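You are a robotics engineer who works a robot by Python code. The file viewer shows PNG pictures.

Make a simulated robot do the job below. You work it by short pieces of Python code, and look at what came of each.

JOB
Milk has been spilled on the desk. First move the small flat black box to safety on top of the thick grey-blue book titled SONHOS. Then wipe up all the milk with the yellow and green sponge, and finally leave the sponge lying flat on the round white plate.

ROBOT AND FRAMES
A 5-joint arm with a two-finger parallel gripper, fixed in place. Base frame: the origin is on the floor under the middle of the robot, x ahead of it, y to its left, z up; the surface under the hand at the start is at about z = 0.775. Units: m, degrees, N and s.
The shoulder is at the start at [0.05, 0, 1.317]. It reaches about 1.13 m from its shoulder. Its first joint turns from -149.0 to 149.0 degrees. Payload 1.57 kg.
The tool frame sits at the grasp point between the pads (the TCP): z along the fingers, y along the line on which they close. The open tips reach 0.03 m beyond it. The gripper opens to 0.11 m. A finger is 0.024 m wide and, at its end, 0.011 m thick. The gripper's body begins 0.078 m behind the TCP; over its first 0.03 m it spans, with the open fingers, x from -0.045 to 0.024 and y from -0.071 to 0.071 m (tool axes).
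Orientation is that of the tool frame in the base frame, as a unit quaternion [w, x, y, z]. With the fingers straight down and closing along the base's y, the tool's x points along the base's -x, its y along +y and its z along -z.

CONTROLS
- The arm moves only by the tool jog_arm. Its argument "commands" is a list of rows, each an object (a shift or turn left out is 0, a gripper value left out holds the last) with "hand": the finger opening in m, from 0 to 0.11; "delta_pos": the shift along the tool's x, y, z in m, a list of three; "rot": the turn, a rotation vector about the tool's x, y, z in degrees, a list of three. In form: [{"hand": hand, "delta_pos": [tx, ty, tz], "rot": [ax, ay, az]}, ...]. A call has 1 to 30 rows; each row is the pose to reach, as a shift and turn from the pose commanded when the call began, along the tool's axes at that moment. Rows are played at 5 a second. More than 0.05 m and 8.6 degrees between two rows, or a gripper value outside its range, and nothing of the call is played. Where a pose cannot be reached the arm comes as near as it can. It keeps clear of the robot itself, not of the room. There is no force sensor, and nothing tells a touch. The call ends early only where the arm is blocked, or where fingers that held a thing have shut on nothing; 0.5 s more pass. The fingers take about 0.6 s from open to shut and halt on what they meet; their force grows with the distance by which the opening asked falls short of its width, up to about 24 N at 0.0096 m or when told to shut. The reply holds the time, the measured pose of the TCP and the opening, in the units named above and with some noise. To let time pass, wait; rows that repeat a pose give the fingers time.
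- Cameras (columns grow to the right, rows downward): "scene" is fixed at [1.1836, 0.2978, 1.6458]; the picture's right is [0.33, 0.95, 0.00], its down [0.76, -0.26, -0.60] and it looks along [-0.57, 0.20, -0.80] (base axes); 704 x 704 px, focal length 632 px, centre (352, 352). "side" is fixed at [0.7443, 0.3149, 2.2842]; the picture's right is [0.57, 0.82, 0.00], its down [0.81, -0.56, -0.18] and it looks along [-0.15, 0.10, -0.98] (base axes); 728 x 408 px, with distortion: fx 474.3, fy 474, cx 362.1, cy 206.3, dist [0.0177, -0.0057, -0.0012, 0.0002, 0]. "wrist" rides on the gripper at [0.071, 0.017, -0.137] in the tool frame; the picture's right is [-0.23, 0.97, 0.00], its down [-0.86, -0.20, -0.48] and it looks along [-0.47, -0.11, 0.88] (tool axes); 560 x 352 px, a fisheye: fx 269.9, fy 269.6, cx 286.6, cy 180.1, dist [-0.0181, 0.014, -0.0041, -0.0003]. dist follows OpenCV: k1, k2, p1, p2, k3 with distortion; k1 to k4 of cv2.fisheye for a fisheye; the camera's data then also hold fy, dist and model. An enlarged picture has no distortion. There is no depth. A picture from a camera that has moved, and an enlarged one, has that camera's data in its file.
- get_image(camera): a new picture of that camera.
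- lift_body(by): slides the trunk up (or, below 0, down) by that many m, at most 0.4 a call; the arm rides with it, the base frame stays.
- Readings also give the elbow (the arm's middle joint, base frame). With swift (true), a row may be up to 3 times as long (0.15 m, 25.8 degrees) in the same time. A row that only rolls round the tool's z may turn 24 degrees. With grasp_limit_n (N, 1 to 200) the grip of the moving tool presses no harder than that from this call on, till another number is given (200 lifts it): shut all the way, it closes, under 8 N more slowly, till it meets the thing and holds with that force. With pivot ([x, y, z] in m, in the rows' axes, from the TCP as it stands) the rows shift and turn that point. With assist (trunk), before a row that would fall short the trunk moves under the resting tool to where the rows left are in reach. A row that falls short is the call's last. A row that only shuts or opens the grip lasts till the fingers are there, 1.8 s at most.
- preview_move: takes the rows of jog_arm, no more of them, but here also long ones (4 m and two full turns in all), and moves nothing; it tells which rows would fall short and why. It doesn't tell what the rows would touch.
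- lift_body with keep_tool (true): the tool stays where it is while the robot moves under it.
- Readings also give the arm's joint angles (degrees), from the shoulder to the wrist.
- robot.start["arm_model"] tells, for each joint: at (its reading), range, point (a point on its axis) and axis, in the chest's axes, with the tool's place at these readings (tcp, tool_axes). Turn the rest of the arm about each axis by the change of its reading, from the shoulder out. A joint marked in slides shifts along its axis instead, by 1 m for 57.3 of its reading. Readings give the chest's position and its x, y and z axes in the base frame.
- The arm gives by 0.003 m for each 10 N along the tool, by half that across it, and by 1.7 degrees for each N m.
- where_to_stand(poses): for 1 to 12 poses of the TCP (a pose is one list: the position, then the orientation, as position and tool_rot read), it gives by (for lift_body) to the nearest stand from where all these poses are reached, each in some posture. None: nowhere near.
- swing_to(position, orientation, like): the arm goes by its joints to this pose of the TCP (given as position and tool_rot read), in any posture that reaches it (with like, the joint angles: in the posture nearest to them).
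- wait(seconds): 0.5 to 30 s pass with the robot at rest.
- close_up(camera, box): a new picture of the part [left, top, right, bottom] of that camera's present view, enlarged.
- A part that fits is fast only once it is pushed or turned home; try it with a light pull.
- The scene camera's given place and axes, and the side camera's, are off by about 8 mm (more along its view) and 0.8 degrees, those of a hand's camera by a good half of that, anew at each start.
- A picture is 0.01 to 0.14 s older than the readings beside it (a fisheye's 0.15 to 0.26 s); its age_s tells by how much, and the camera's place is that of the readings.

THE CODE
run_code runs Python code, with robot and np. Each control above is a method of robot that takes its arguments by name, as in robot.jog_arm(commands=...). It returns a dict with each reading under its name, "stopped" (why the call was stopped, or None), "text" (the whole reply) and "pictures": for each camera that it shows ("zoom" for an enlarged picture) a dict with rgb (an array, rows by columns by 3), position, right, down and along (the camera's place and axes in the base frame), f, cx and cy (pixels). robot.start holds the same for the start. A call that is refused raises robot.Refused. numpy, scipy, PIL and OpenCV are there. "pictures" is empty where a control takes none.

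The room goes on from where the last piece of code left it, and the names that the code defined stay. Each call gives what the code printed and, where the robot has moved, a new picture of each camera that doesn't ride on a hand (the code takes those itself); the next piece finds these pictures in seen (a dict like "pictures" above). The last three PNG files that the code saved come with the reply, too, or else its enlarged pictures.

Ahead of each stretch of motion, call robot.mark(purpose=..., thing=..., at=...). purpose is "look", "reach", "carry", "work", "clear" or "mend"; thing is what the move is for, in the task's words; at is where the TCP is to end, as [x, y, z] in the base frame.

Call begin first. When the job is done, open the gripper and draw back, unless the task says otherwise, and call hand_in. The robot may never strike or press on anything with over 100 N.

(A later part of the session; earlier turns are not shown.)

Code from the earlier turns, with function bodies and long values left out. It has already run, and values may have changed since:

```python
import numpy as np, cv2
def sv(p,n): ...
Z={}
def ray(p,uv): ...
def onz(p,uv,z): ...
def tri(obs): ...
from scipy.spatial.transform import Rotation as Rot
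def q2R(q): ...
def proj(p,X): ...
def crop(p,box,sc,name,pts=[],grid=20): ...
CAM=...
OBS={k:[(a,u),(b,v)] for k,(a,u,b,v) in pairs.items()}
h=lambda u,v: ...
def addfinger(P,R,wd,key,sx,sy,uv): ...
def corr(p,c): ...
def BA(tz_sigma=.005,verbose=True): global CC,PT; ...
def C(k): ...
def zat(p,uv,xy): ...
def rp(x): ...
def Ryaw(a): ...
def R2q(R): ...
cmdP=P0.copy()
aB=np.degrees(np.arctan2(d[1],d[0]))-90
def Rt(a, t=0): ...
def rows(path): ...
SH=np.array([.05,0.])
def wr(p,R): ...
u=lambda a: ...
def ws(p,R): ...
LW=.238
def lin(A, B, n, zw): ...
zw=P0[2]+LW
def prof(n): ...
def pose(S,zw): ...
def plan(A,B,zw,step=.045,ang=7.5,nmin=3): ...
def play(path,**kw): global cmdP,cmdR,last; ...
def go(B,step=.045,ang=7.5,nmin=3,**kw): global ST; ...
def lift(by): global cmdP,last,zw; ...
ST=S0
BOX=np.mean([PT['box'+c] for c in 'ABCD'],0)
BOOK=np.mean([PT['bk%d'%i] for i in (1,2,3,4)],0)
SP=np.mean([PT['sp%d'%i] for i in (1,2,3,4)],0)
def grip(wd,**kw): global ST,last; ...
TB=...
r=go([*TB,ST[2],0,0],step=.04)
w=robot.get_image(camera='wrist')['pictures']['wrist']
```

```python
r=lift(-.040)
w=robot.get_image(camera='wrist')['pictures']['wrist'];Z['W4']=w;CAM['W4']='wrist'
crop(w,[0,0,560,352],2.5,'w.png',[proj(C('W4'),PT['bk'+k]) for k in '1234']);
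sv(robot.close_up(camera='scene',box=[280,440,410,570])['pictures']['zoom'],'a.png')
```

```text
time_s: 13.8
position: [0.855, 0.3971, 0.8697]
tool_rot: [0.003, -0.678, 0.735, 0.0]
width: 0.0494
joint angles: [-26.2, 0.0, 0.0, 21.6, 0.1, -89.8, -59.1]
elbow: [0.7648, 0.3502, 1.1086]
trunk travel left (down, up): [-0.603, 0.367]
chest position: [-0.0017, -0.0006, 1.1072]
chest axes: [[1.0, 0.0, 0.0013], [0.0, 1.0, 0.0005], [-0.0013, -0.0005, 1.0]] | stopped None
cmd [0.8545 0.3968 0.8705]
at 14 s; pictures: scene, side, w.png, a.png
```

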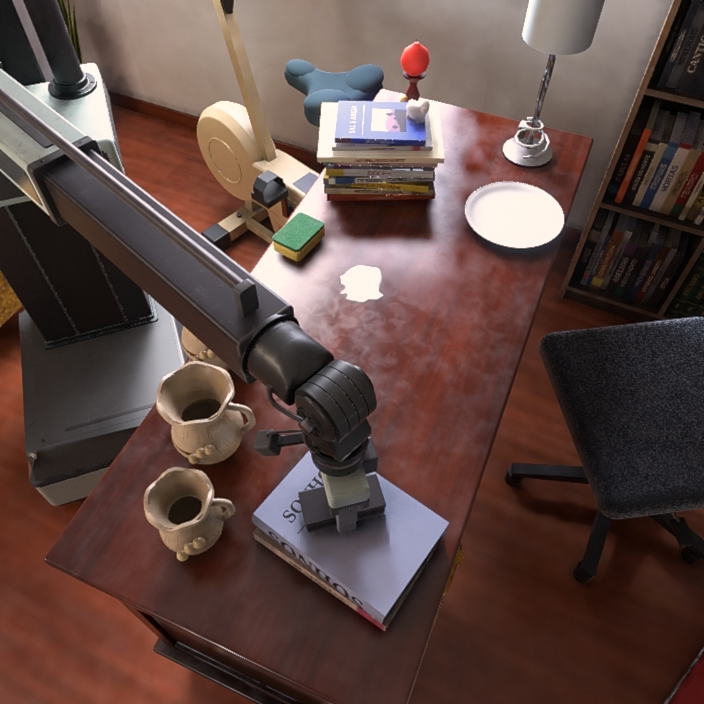

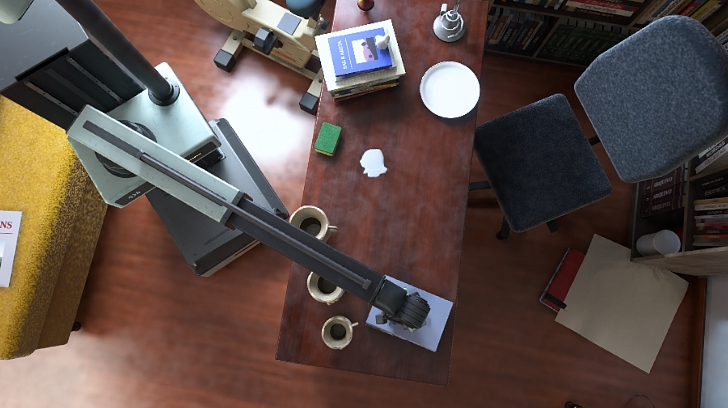

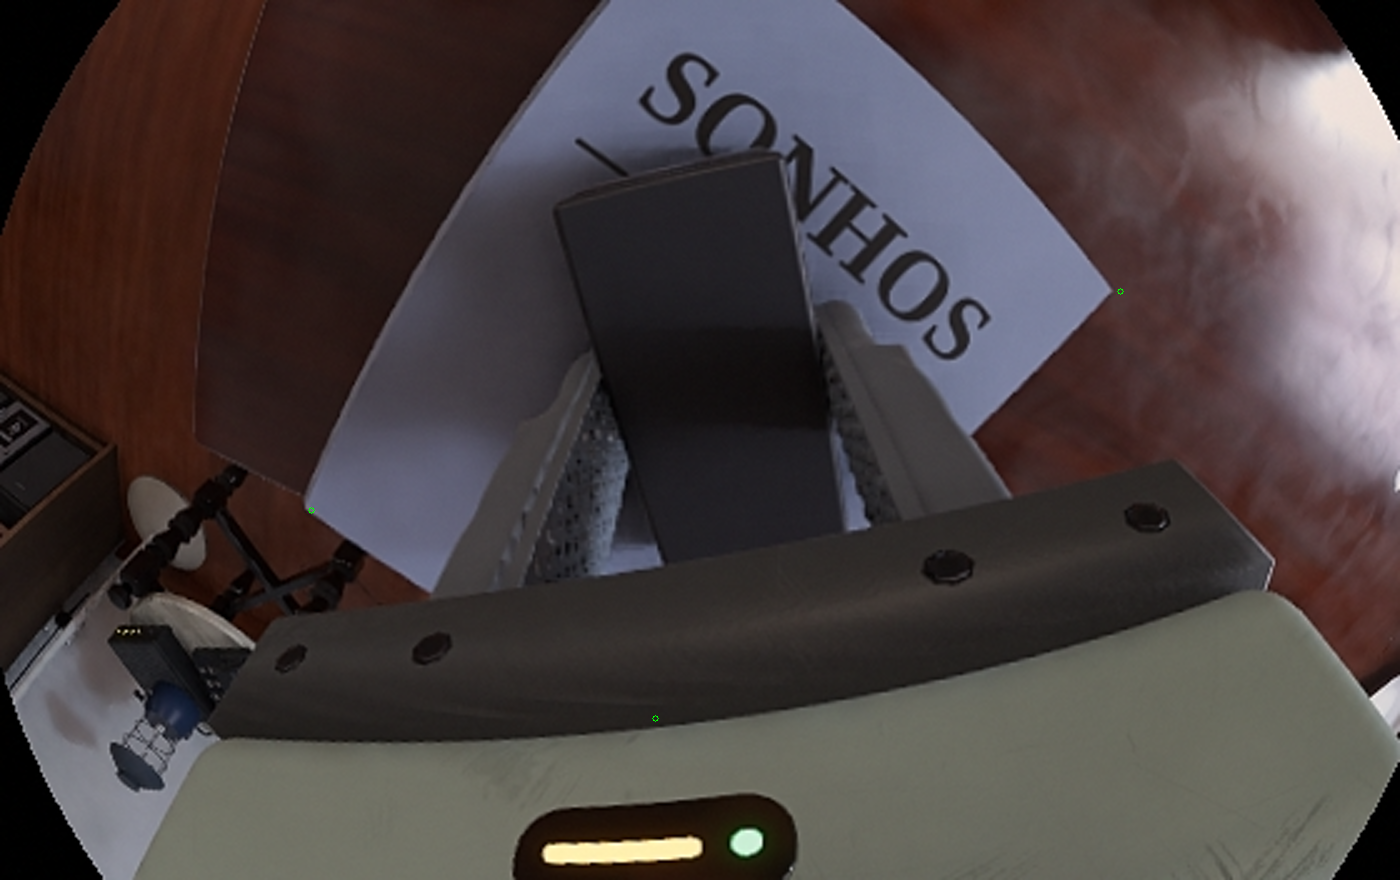

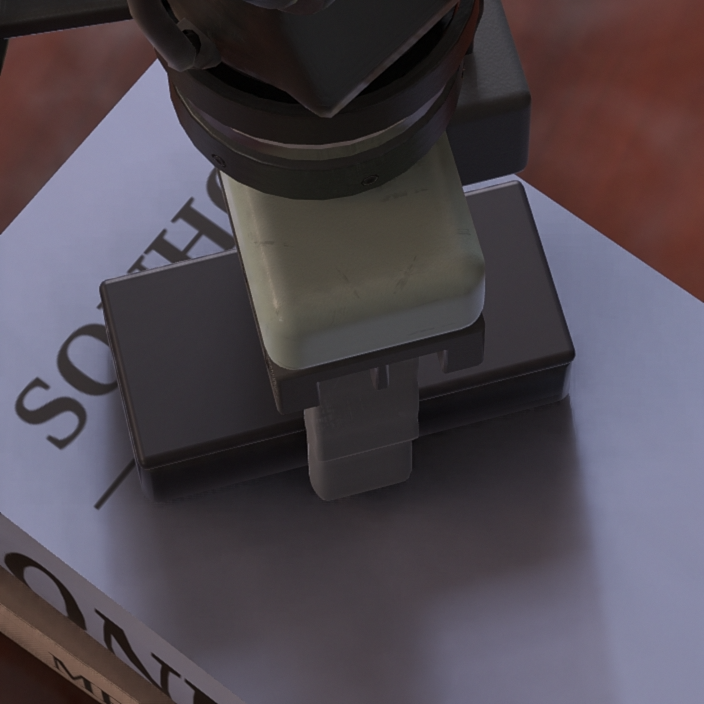

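```python
robot.mark(purpose='clear',thing='small flat black box',at=[float(TB[0]),float(TB[1]),.93])
r=grip(.094)
r=lift(.06)
d=PT['sp1']-PT['sp4']+PT['sp2']-PT['sp3'];aS=np.degrees(np.arctan2(d[1],d[0]))-90
TL=17.5
SS=[*SP[:2],aS+180,TL,.094]
print(SS,wr(*pose(SS,zw)[:2]))
pv=robot.preview_move(commands=rows(plan(ST,SS,zw)))['text'];print(pv)
if pv.startswith('every'):
    robot.mark(purpose='reach',thing='yellow and green sponge',at=[float(SP[0]),float(SP[1]),.816])
    r=go(SS)
    Z['w5']=robot.close_up(camera='wrist',box=[170,0,400,200])['pictures']['zoom'];CAM['w5']='wrist'
    crop(Z['w5'],[0,0,560,560],2,'a.png',[proj(C('w5'),PT['sp'+c]) for c in '1234'])
```

```text
time_s: 15.1
position: [0.8547, 0.3964, 0.8704]
tool_rot: [0.001, -0.678, 0.736, 0.002]
width: 0.094
joint angles: [-26.2, 0.0, 0.0, 21.5, 0.1, -89.9, -59.1]
elbow: [0.7648, 0.3502, 1.1086]
joints allow a turn about the tool's z of: [230.0, -110.0]
trunk travel left (down, up): [-0.603, 0.367]
chest position: [0.0019, 0.0007, 1.1082]
chest axes: [[1.0, 0.0, -0.0001], [0.0, 1.0, -0.0001], [0.0001, 0.0001, 1.0]] | stopped None
time_s: 16.3
position: [0.8539, 0.3969, 0.9303]
tool_rot: [0.001, -0.678, 0.736, 0.002]
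width: 0.094
joint angles: [-26.2, 0.0, 0.0, 21.6, 0.1, -89.9, -59.1]
elbow: [0.764, 0.3531, 1.1703]
trunk travel left (down, up): [-0.663, 0.307]
chest position: [-0.0004, 0.0, 1.1683]
chest axes: [[1.0, 0.0, -0.0002], [0.0, 1.0, -0.0001], [0.0002, 0.0001, 1.0]] | stopped None
cmd [0.8545 0.3968 0.9305]
[np.float64(0.27156668265774264), np.float64(0.5061523134038154), np.float64(217.12830575419744), 17.5, 0.094] (np.float64(0.5213294768174641), np.float64(1.1685))
every row is in reach
time_s: 18.2
position: [0.6379, 0.4383, 0.9315]
tool_rot: [-0.037, 0.77, -0.636, -0.042]
width: 0.094
joint angles: [-34.8, 0.0, 0.0, 11.5, 5.8, -87.2, -66.1]
elbow: [0.5597, 0.3537, 1.1685]
out of reach, approached as far as the arm can: row 7 (row 7: the arm can't take that pose from this posture; short by 0.011 m and 1.0 degrees)
joints allow a turn about the tool's z of: [230.0, -100.0]
trunk travel left (down, up): [-0.663, 0.307]
chest position: [-0.0003, 0.0, 1.168]
chest axes: [[1.0, 0.0, -0.0002], [0.0, 1.0, -0.0001], [0.0002, 0.0001, 1.0]] | stopped None
at 18 s; pictures: scene, side, a.png
```

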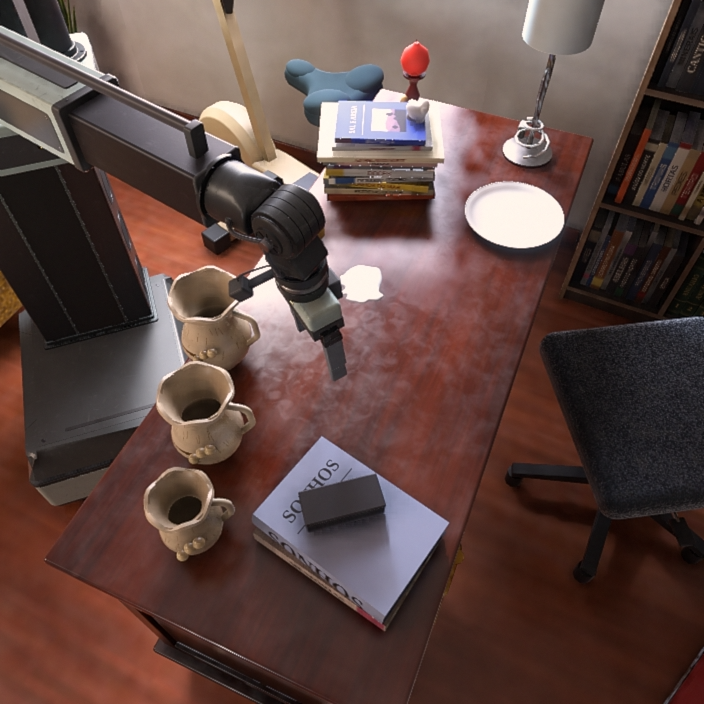

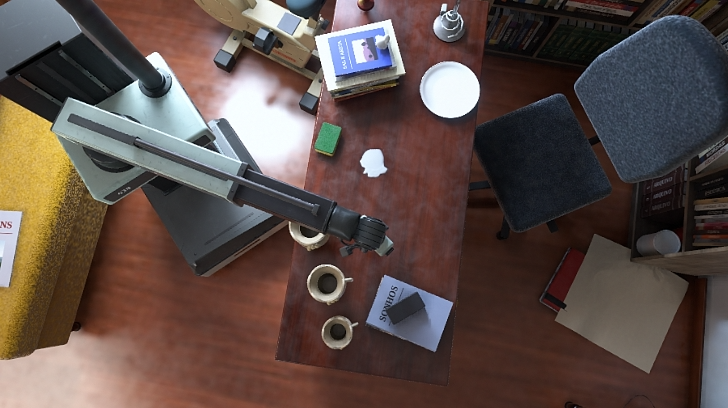

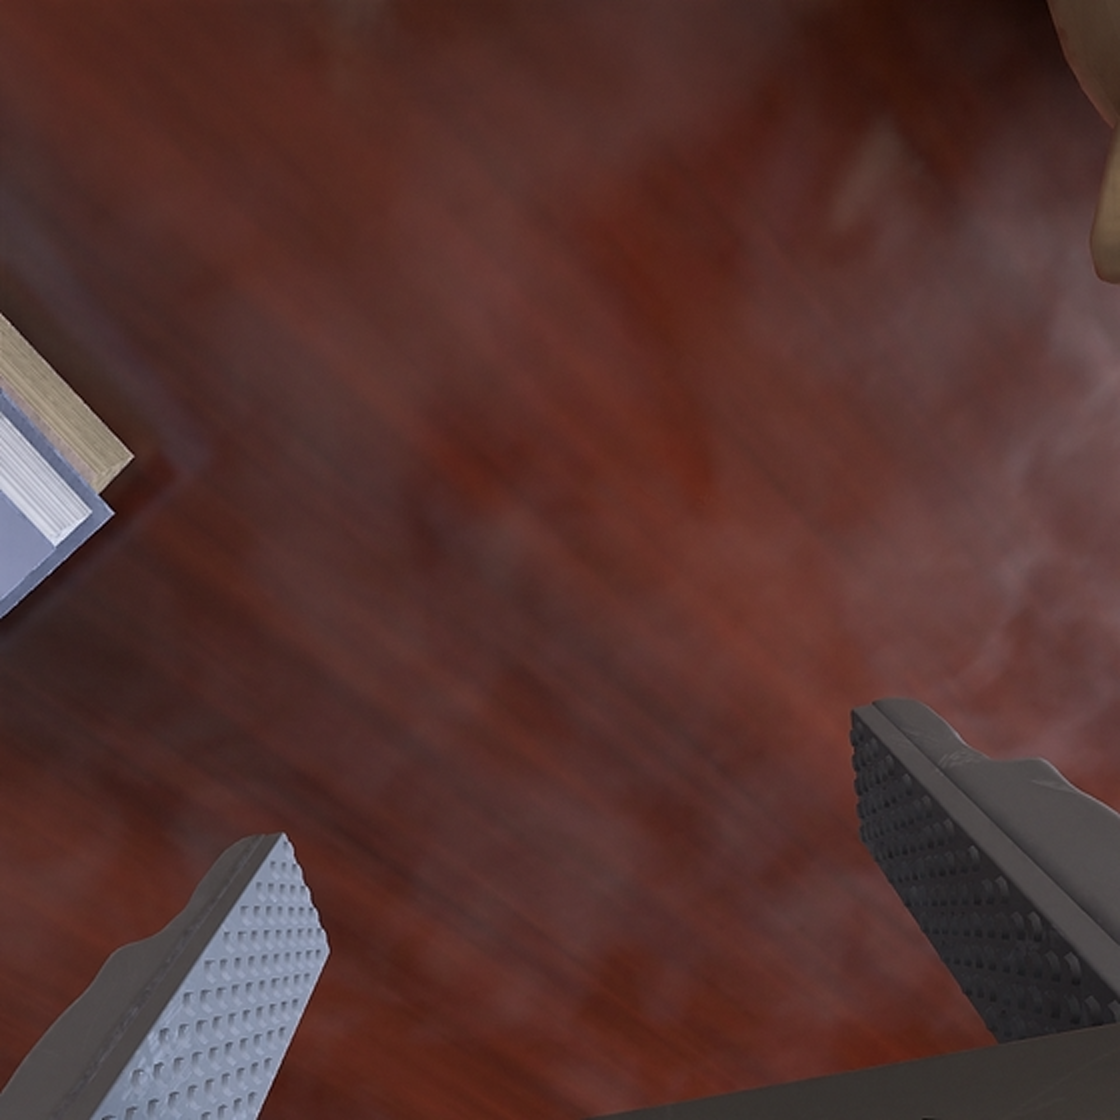

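```python
def state_from(r):
    R=q2R(r['tool_rot']);a=np.degrees(np.arctan2(R[1,1],R[0,1]))%360
    t=np.degrees(np.arcsin(-R[2,0]))
    return a,t,np.degrees(np.arcsin(R[2,1]))
print(state_from(last))
cmdP=np.array(last['position']);cmdR=q2R(last['tool_rot'])
def ok(path): return robot.preview_move(commands=rows(path))['text'].startswith('every')
def band(dxy):
    zs=np.arange(-.006,.0061,.0003)
    g=[z for z in zs if ok([(cmdP+[dxy[0],dxy[1],z],cmdR,None)])]
    return (round(min(g),4),round(max(g),4),len(g)) if g else None
import time
t0=time.time()
for dd in [(0,0),(.01,0),(.15,0),(-.15,0),(0,.15),(0,-.15),(-.33,.1)]: print(dd,band(dd))
print(time.time()-t0)
```

```text
(np.float64(190.8769489883929), np.float64(6.412452871507562), np.float64(-0.20363649718466859))
(0, 0) (np.float64(-0.0036), np.float64(0.0021), 20)
(0.01, 0) (np.float64(-0.0033), np.float64(0.0015), 17)
(0.15, 0) (np.float64(-0.0036), np.float64(0.0012), 17)
(-0.15, 0) (np.float64(-0.0042), np.float64(0.0003), 16)
(0, 0.15) (np.float64(-0.0042), np.float64(0.0006), 17)
(0, -0.15) (np.float64(-0.0039), np.float64(0.0009), 17)
(-0.33, 0.1) (np.float64(-0.0042), np.float64(0.0003), 16)
80.18098425865173
at 18 s; pictures: scene, side
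```

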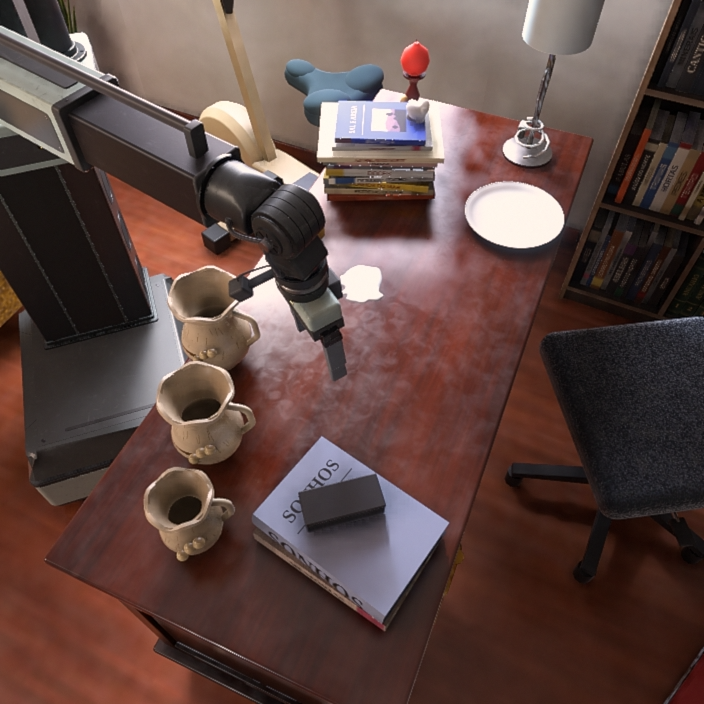

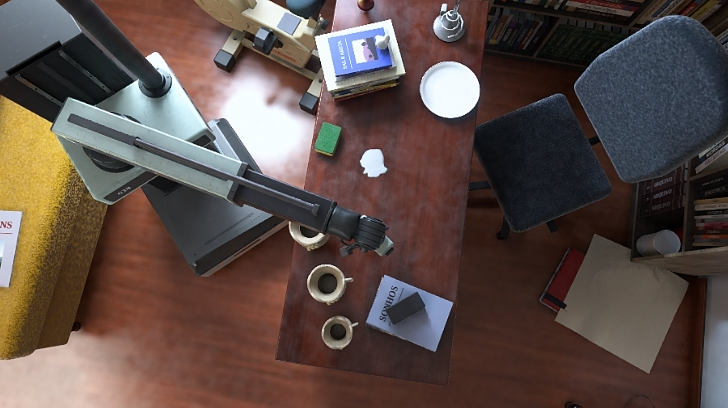

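```python
def resync(r,dz=0):
    global cmdP,cmdR,zw,ST
    cmdR=q2R(r['tool_rot']);p=np.array(r['position']);a,t,_=state_from(r)
    zw=p[2]-LW*cmdR[2,2];cmdP=p+[0,0,dz];ST=[p[0],p[1],a,t,ST[4]]
resync(last,.0018)
pv=robot.preview_move(commands=rows(plan(ST,SS,zw)))['text'];print(pv)
if pv.startswith('every'):
    robot.mark(purpose='reach',thing='yellow and green sponge',at=[float(SP[0]),float(SP[1]),.816])
    r=go(SS);print(state_from(r))
    Z['w5']=robot.close_up(camera='wrist',box=[150,0,400,200])['pictures']['zoom'];CAM['w5']='wrist'
    crop(Z['w5'],[0,0,560,560],2,'a.png',[proj(C('w5'),PT['sp'+c]) for c in '1234'])
```

```text
would fall short: row 12 (row 12: joint 2 at its end (1 is at the shoulder); short by 0.008 m and 1.0 degrees; no clear posture reaches the last pose from here; with assist the robot looks for a place from which the rows are in reach)
at 18 s; pictures: scene, side
```

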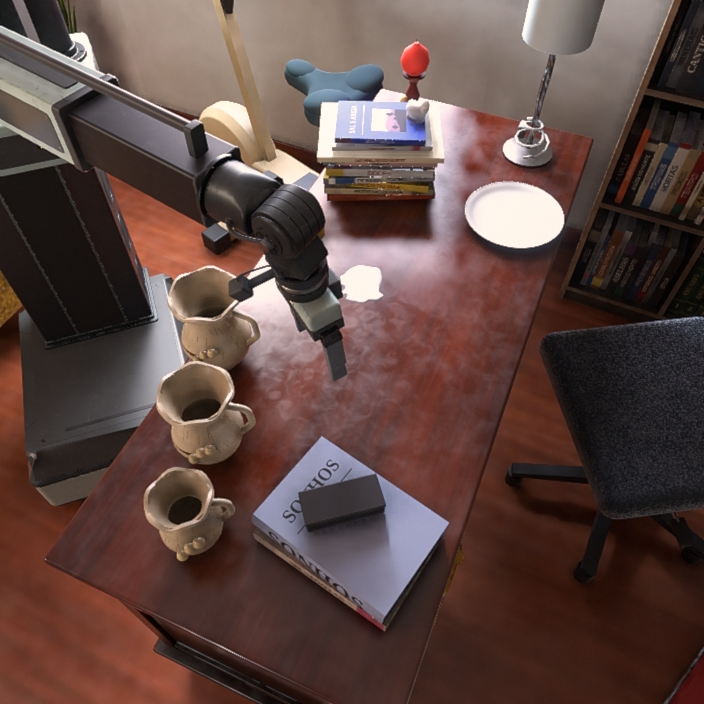

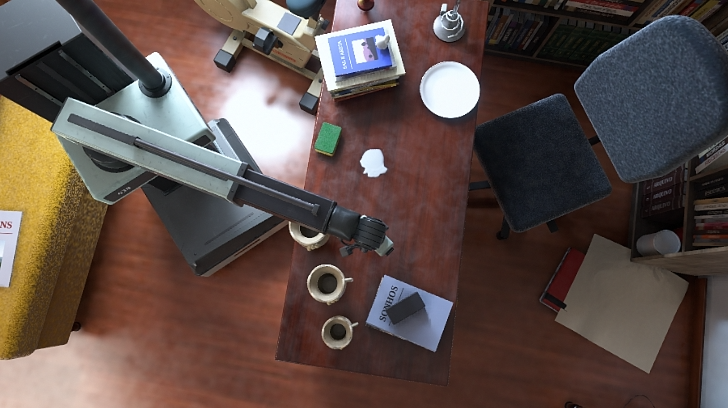

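```python
for t in (17.2,17,16.7,16.4,16,15.5,15):
    S=[*SP[:2],aS+180,t,.094]
    print(t,wr(*pose(S,zw)[:2]),robot.preview_move(commands=rows(plan(ST,S,zw)))['text'])
pp=plan([*TB,aB+180,0,.094],SS,1.1685)
for p in pp[5:8]: print(p[0],state_from({'tool_rot':R2q(p[1])}))
```

```text
17.2 (np.float64(0.5217829451329922), np.float64(1.1680094804848236)) would fall short: row 12 (row 12: joint 2 at its end (1 is at the shoulder); short by 0.007 m and 0.0 degrees; no clear posture reaches the last pose from here; with assist the robot looks for a place from which the rows are in reach)
17 (np.float64(0.5220869559188961), np.float64(1.1680094804848236)) every row is in reach
16.7 (np.float64(0.5225455144999906), np.float64(1.1680094804848236)) every row is in reach
16.4 (np.float64(0.5230071171458892), np.float64(1.1680094804848236)) every row is in reach
16 (np.float64(0.5236273087348985), np.float64(1.1680094804848236)) every row is in reach
15.5 (np.float64(0.5244101081799877), np.float64(1.1680094804848236)) every row is in reach
15 (np.float64(0.5252012693107948), np.float64(1.1680094804848236)) every row is in reach
[np.float64(0.6696439366934058), np.float64(0.4314675118463644), np.float64(0.9316152117241937)] (np.float64(188.65611053300944), np.float64(5.548780487804881), np.float64(-3.975693351829396e-16))
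[np.float64(0.6269928023324419), np.float64(0.439469454870377), np.float64(0.9321886351129833)] (np.float64(191.7067028781367), np.float64(6.82926829268293), np.float64(3.975693351829396e-16))
[np.float64(0.5843416679714779), np.float64(0.4474713978943896), np.float64(0.9328800829994764)] (np.float64(194.75729522326398), np.float64(8.109756097560977), np.float64(7.951386703658792e-16))
at 18 s; pictures: scene, side
```

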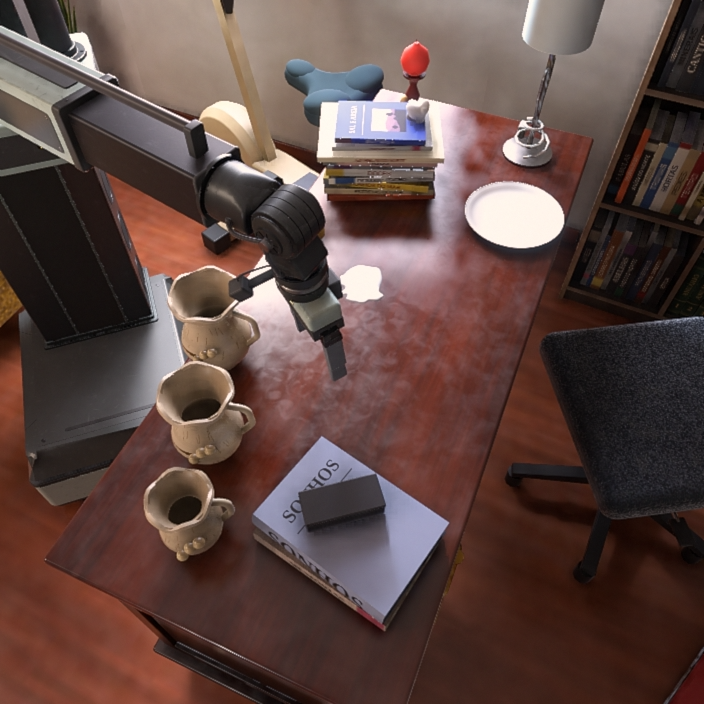

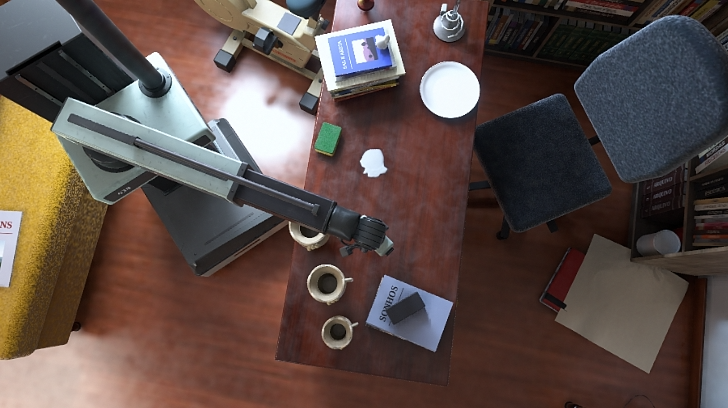

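```python
TL=19.2
G=SP[:2]+.004*u(aS)
SS=[*G,aS+180,TL,.094]
print(wr(*pose(SS,zw)[:2]))
pv=robot.preview_move(commands=rows(plan(ST,SS,zw)))['text'];print(pv)
if pv.startswith('every'):
    robot.mark(purpose='reach',thing='yellow and green sponge',at=[float(G[0]),float(G[1]),.816])
    r=go(SS);print(state_from(r))
    Z['w5']=robot.close_up(camera='wrist',box=[150,0,400,200])['pictures']['zoom'];CAM['w5']='wrist'
    crop(Z['w5'],[0,0,560,560],2,'a.png',[proj(C('w5'),PT['sp'+c]) for c in '1234'])
```

```text
(np.float64(0.5225373942860879), np.float64(1.1680094804848236))
every row is in reach
time_s: 21.1
position: [0.2758, 0.509, 0.9431]
tool_rot: [-0.072, 0.884, -0.438, -0.149]
width: 0.094
joint angles: [-58.6, 0.0, 0.0, 0.2, 17.9, -83.3, -69.6]
elbow: [0.2701, 0.363, 1.1663]
joints allow a turn about the tool's z of: [0.0, 0.0]
trunk travel left (down, up): [-0.663, 0.307]
chest position: [-0.0006, 0.0, 1.1685]
chest axes: [[1.0, 0.0, 0.0], [0.0, 1.0, -0.0001], [0.0, 0.0001, 1.0]] | stopped None
(np.float64(217.31645984353023), np.float64(19.043171621000017), np.float64(0.18482449225030498))
at 21 s; pictures: scene, side, a.png
```

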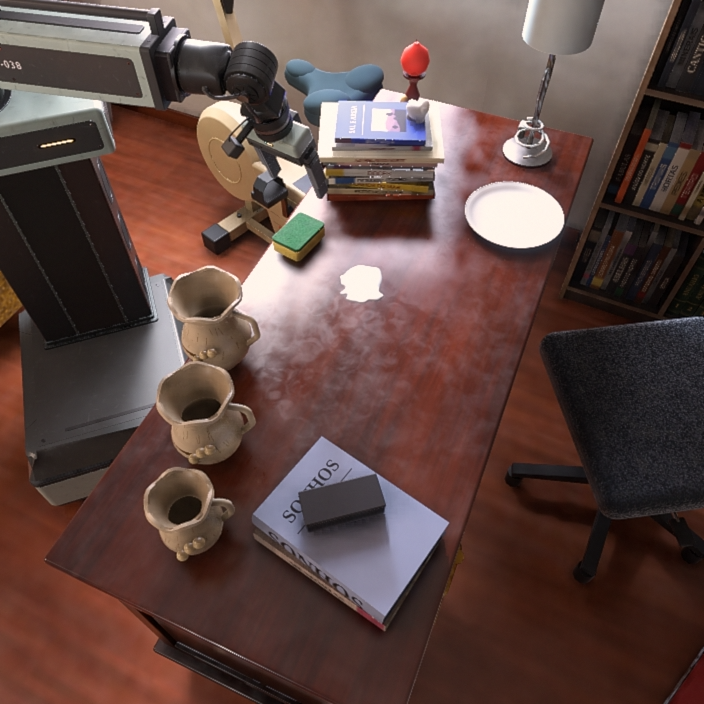

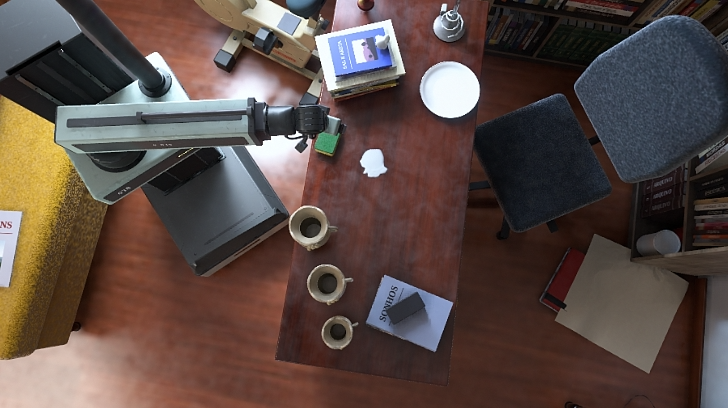

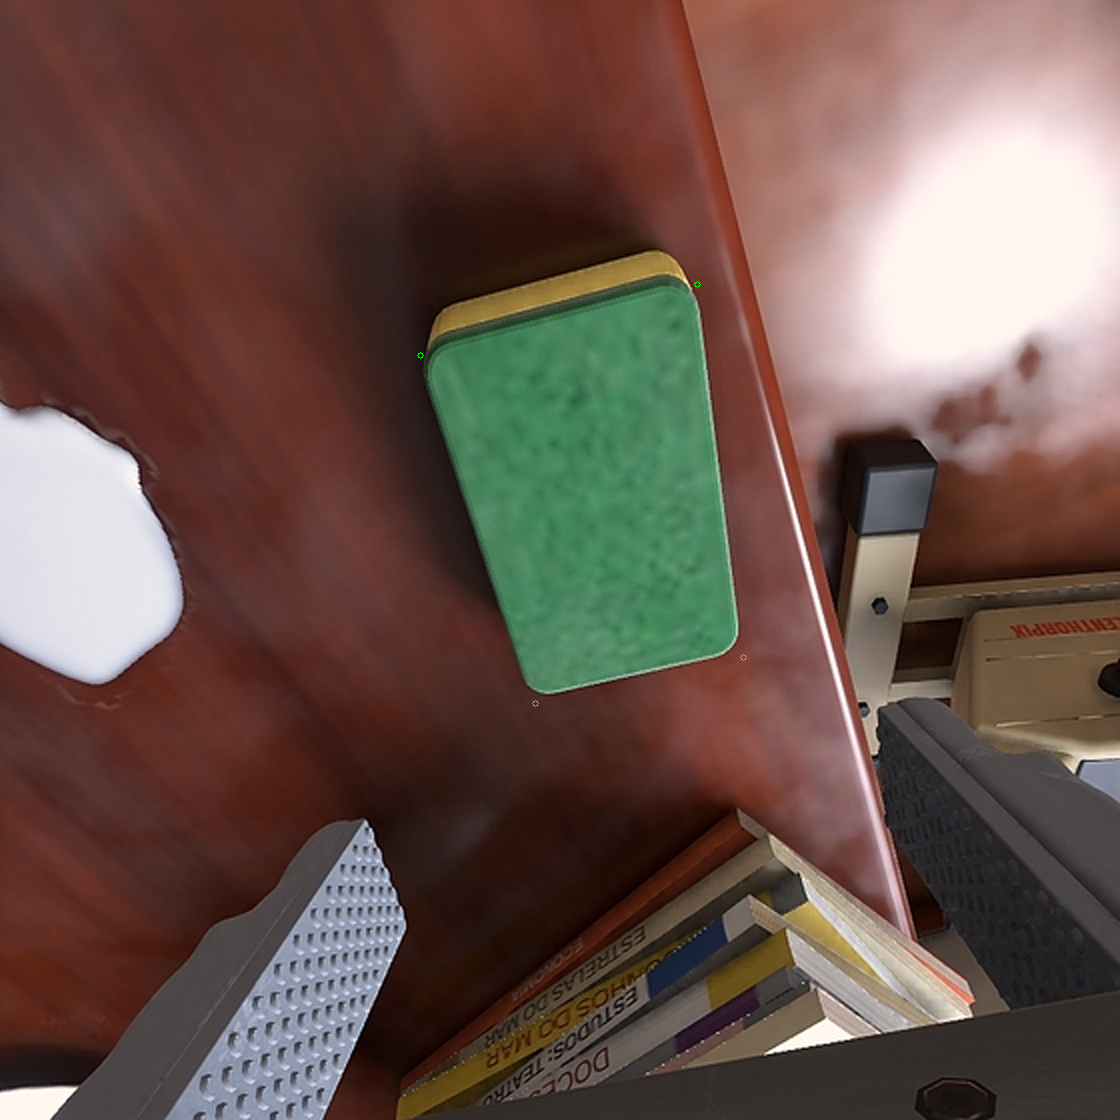

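```python
r=lift(.8170-last['position'][2])
w=robot.get_image(camera='wrist')['pictures']['wrist'];crop(w,[0,0,560,352],2,'w0.png')
if r['stopped'] is None and abs(r['position'][2]-.8165)<.002:
    r=grip(0,grasp_limit_n=20);GR=r;print(state_from(r))
w=robot.get_image(camera='wrist')['pictures']['wrist'];Z['W6']=w;CAM['W6']='wrist';crop(w,[0,0,560,352],2,'w.png')
sv(robot.close_up(camera='scene',box=[255,180,395,320])['pictures']['zoom'],'a.png')
im=Z['ssp']['rgb'];m=(im.min(2)>140).astype(np.uint8);m[:, :370]=0;m[:180]=0;m[:,540:]=0
cn=max(cv2.findContours(m,cv2.RETR_EXTERNAL,cv2.CHAIN_APPROX_NONE)[0],key=cv2.contourArea)[:,0]
MILK=np.array([onz(C('ssp'),uv,.7764)[:2] for uv in cn])
mc,mr=cv2.minEnclosingCircle((MILK*1000).astype(np.float32));MC=np.array(mc)/1000;print(MC,mr)
for a in range(-20,61,10):
    A=(MILK-MC)@u(a);B=(MILK-MC)@u(a+90);print(a,np.round([A.min(),A.max(),B.min(),B.max()],3))
```

```text
time_s: 22.8
position: [0.2753, 0.5081, 0.8167]
tool_rot: [-0.073, 0.883, -0.439, -0.151]
width: 0.094
joint angles: [-58.5, 0.0, 0.0, 0.2, 18.2, -83.4, -69.7]
elbow: [0.2723, 0.3604, 1.0384]
trunk travel left (down, up): [-0.537, 0.433]
chest position: [0.0001, 0.0015, 1.0401]
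chest axes: [[1.0, 0.0, -0.0001], [0.0, 1.0, -0.0002], [0.0001, 0.0002, 1.0]] | stopped None
cmd [0.2748 0.5086 0.8171]
time_s: 25.4
position: [0.2752, 0.5083, 0.8161]
tool_rot: [-0.072, 0.883, -0.438, -0.153]
width: 0.0311
joint angles: [-58.3, 0.0, 0.0, 0.2, 18.4, -83.3, -69.9]
elbow: [0.2717, 0.3611, 1.0425]
joints allow a turn about the tool's z of: [240.0, -100.0]
trunk travel left (down, up): [-0.537, 0.433]
chest position: [-0.0002, 0.0011, 1.0403]
chest axes: [[1.0, 0.0, 0.0002], [0.0, 1.0, 0.0002], [-0.0002, -0.0002, 1.0]] | stopped None
(np.float64(217.30140936596254), np.float64(19.464820318313087), np.float64(0.3939192497997069))
[0.4176 0.5864] 49.45793914794922
-20 [-0.048  0.047 -0.043  0.037]
-10 [-0.048  0.046 -0.045  0.038]
0 [-0.047  0.046 -0.048  0.042]
10 [-0.046  0.048 -0.049  0.045]
20 [-0.045  0.048 -0.049  0.048]
30 [-0.044  0.048 -0.049  0.049]
40 [-0.046  0.047 -0.049  0.049]
50 [-0.046  0.045 -0.048  0.048]
60 [-0.045  0.042 -0.047  0.047]
at 25 s; pictures: scene, side, w0.png, w.png, a.png
```

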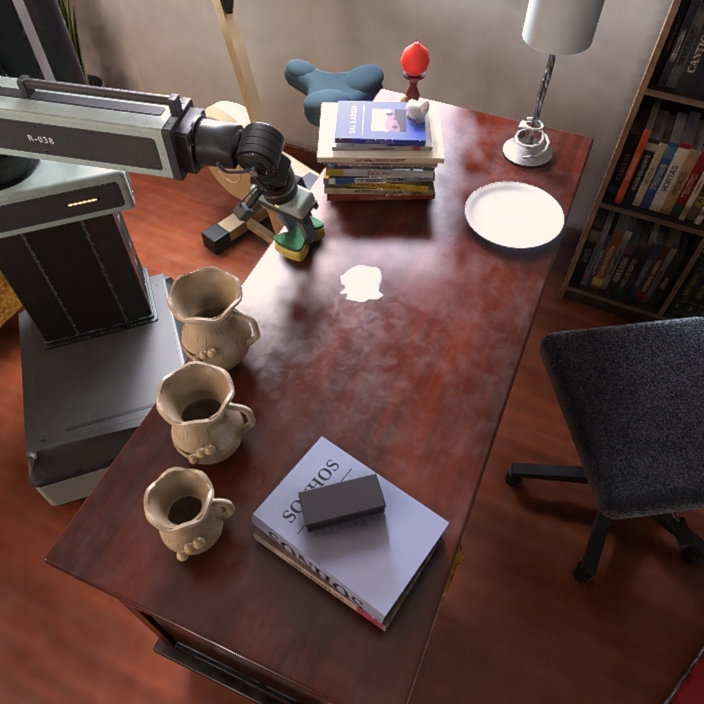

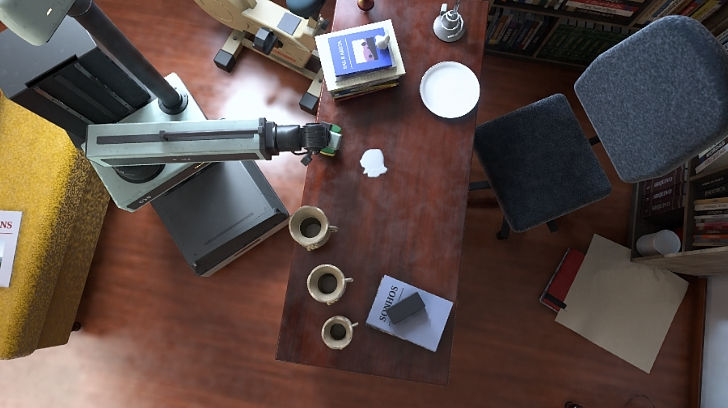

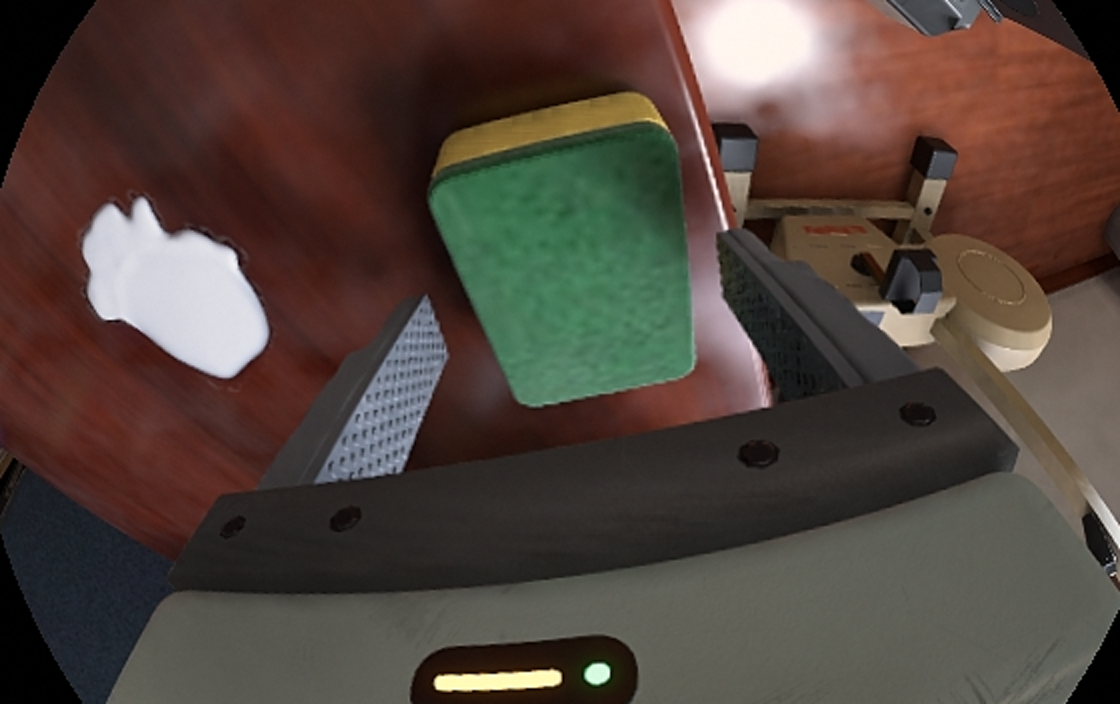

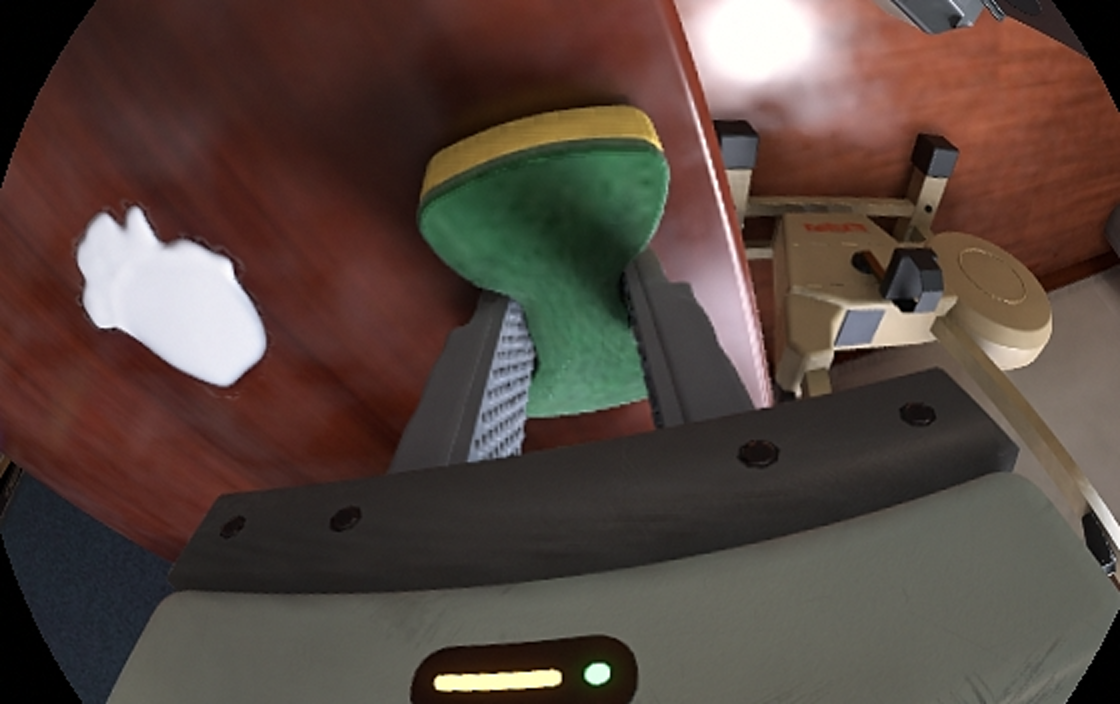

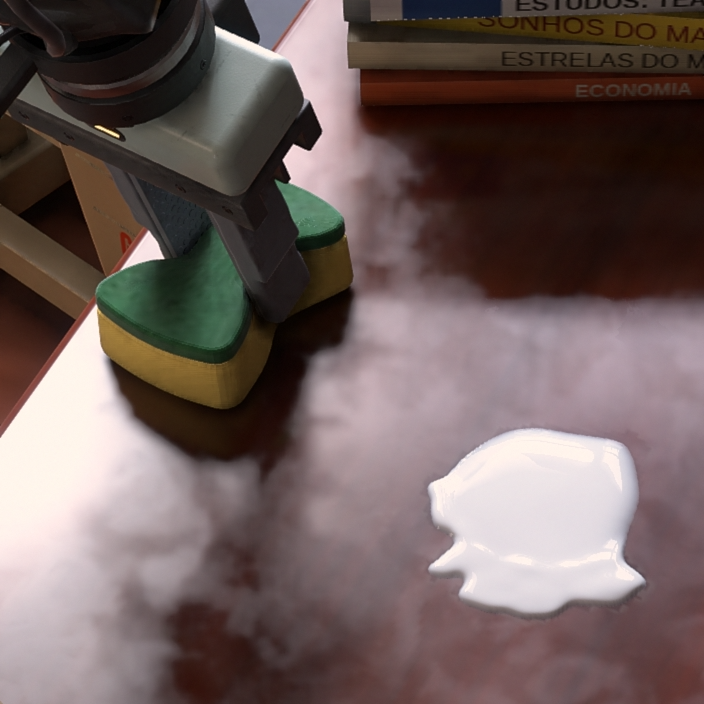

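```python
robot.mark(purpose='work',thing='milk, with the yellow and green sponge',at=[float(MC[0]),float(MC[1]),.814])
r=grip(.047)
w=robot.get_image(camera='wrist')['pictures']['wrist'];crop(w,[0,0,560,352],2,'w0.png')
r=lift(-.002);print(state_from(r))
w=robot.get_image(camera='wrist')['pictures']['wrist'];crop(w,[0,0,560,352],2,'w.png')
sv(robot.close_up(camera='scene',box=[255,180,395,320])['pictures']['zoom'],'a.png')
def centre(p,R):
    f=lambda z: ok([(np.array(p)+[0,0,z],R,None)])
    z0=next((z for z in (0,.0015,-.0015,.003,-.003) if f(z)),None)
    if z0 is None: return None
    e=[]
    for sg in (-1,1):
        a,b=z0,z0+sg*.007
        for _ in range(5):
            m=(a+b)/2
            if f(m): a=m
            else: b=m
        e.append(a)
    return round(np.mean(e),4),round(e[1]-e[0],4)
for dd in [(.02,.015),(.2,.15),(.15,.03)]: print(dd,centre(cmdP+[*dd,0],cmdR))
```

```text
time_s: 26.2
position: [0.2752, 0.5083, 0.816]
tool_rot: [-0.073, 0.882, -0.439, -0.154]
width: 0.049
joint angles: [-58.3, 0.0, 0.0, 0.2, 18.4, -83.3, -69.9]
elbow: [0.2717, 0.3611, 1.0425]
joints allow a turn about the tool's z of: [240.0, -100.0]
trunk travel left (down, up): [-0.537, 0.433]
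chest position: [-0.0001, 0.0013, 1.0402]
chest axes: [[1.0, 0.0, 0.0001], [0.0, 1.0, 0.0], [-0.0001, 0.0, 1.0]] | stopped None
time_s: 26.8
position: [0.2761, 0.5085, 0.8148]
tool_rot: [-0.074, 0.882, -0.439, -0.153]
width: 0.0491
joint angles: [-58.3, 0.0, 0.0, 0.1, 18.5, -83.3, -69.9]
elbow: [0.2717, 0.358, 1.0414]
trunk travel left (down, up): [-0.535, 0.435]
chest position: [-0.0001, -0.0003, 1.0398]
chest axes: [[1.0, 0.0, 0.0001], [0.0, 1.0, 0.0001], [-0.0001, -0.0001, 1.0]] | stopped None
cmd [0.2748 0.5086 0.8151]
(np.float64(217.11551656707306), np.float64(19.573842926059154), np.float64(0.2177122189912213))
(0.02, 0.015) (np.float64(-0.0002), 0.0053)
(0.2, 0.15) (np.float64(0.0024), 0.0053)
(0.15, 0.03) (np.float64(0.0009), 0.0053)
at 27 s; pictures: scene, side, w0.png, w.png, a.png
```

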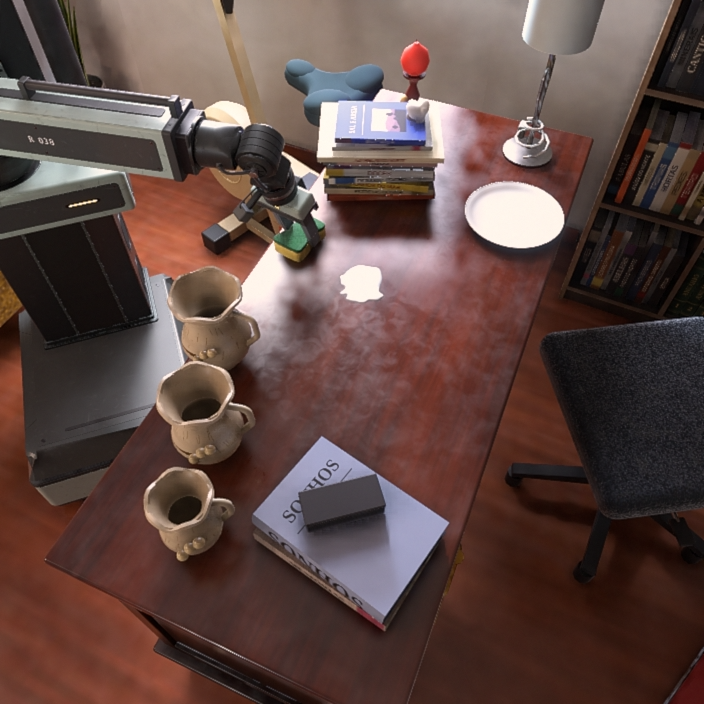

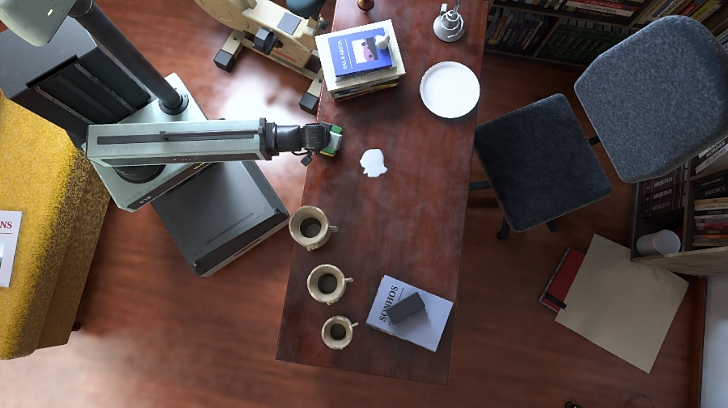

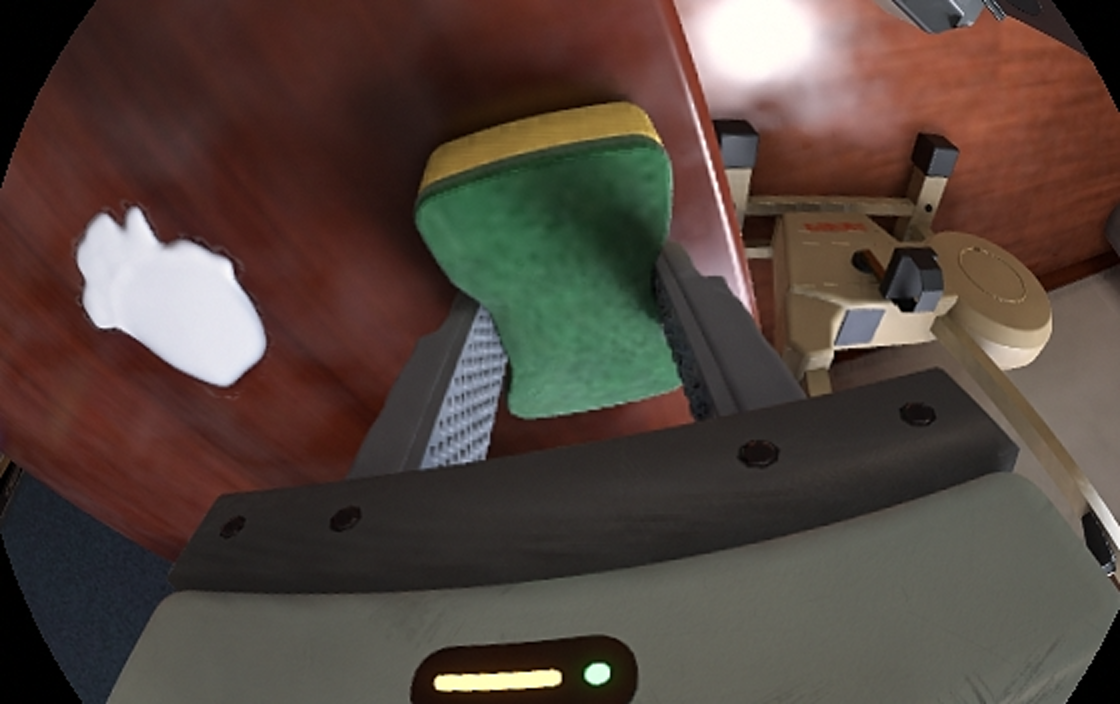

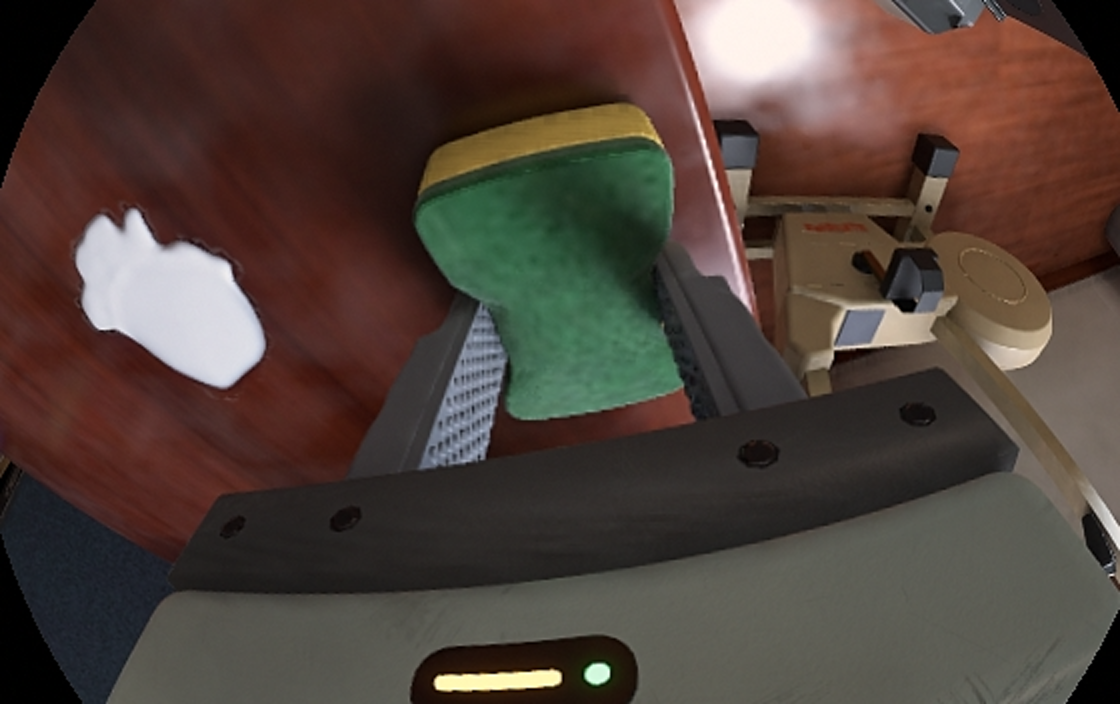

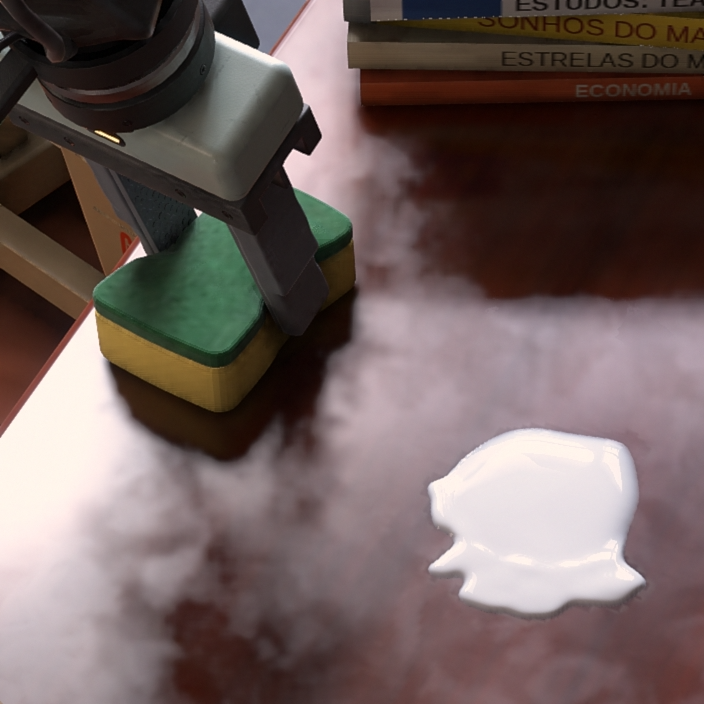

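```python
def align(dirs):
    global cmdP,cmdR
    resync(last)
    D=[];zz=[]
    for dd in dirs:
        c=centre(cmdP+[*dd,0],cmdR)
        if c is not None: D.append([dd[0],dd[1],1]);zz.append(c[0])
    a,b,c=np.linalg.lstsq(np.array(D),np.array(zz),rcond=None)[0]
    n=np.array([-a,-b,1]);n/=np.linalg.norm(n)
    cmdR=Rot.from_rotvec(np.cross(n,[0,0,1])).as_matrix()@cmdR;cmdP=cmdP-[0,0,c]
    print('align',zz,round(a,4),round(b,4),round(c,4),np.round(state_from({'tool_rot':R2q(cmdR)}),2))
align([(.02,.015),(.08,.25),(.25,.0)])
aW=aS;e1=u(aW);e2=u(aW+90);TW=19.4
def stroke(pts,step,yaw=None):
    # pts: polyline in base xy, smoothed, constant speed
    P=np.array(pts,float);L=np.r_[0,np.cumsum(np.linalg.norm(np.diff(P,axis=0),axis=1))]
    n=int(np.ceil(L[-1]/step))+2;assert n<=30,n
    f=prof(n)*L[-1]
    return [[np.interp(x,L,P[:,0]),np.interp(x,L,P[:,1]),yaw if yaw else aW+180,TW,.047] for x in f]
def run(SL):
    global ST
    path=[pose(S,zw) for S in SL]
    pv=robot.preview_move(commands=rows(path))['text']
    if not pv.startswith('every'): print(pv);return None
    r=play(path);ST=list(SL[-1]);print(np.round(state_from(r),2));return r
E=MC+.075*e1+.021*e2
robot.mark(purpose='work',thing='milk, with the yellow and green sponge',at=[float(E[0]),float(E[1]),.8145])
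r=run(stroke([ST[:2],E],.011))
w=robot.get_image(camera='wrist')['pictures']['wrist'];crop(w,[0,0,560,352],2,'w.png')
sv(robot.close_up(camera='scene',box=[300,210,460,370])['pictures']['zoom'],'a.png')
```

```text
align [np.float64(-0.0003), np.float64(0.0023), np.float64(0.0005)] 0.0041 0.01 -0.0005 [217.11  19.26   0.75]
time_s: 31.9
position: [0.4635, 0.6473, 0.8163]
tool_rot: [-0.077, 0.883, -0.438, -0.15]
width: 0.0491
joint angles: [-51.7, 0.0, 0.0, 12.9, 18.8, -85.1, -76.5]
elbow: [0.4504, 0.5062, 1.0389]
joints allow a turn about the tool's z of: [240.0, -90.0]
trunk travel left (down, up): [-0.535, 0.435]
chest position: [-0.0002, -0.0004, 1.0398]
chest axes: [[1.0, 0.0, 0.0003], [0.0, 1.0, 0.0003], [-0.0003, -0.0003, 1.0]] | stopped None
[217.19  19.41  -0.26]
at 32 s; pictures: scene, side, w.png, a.png
```

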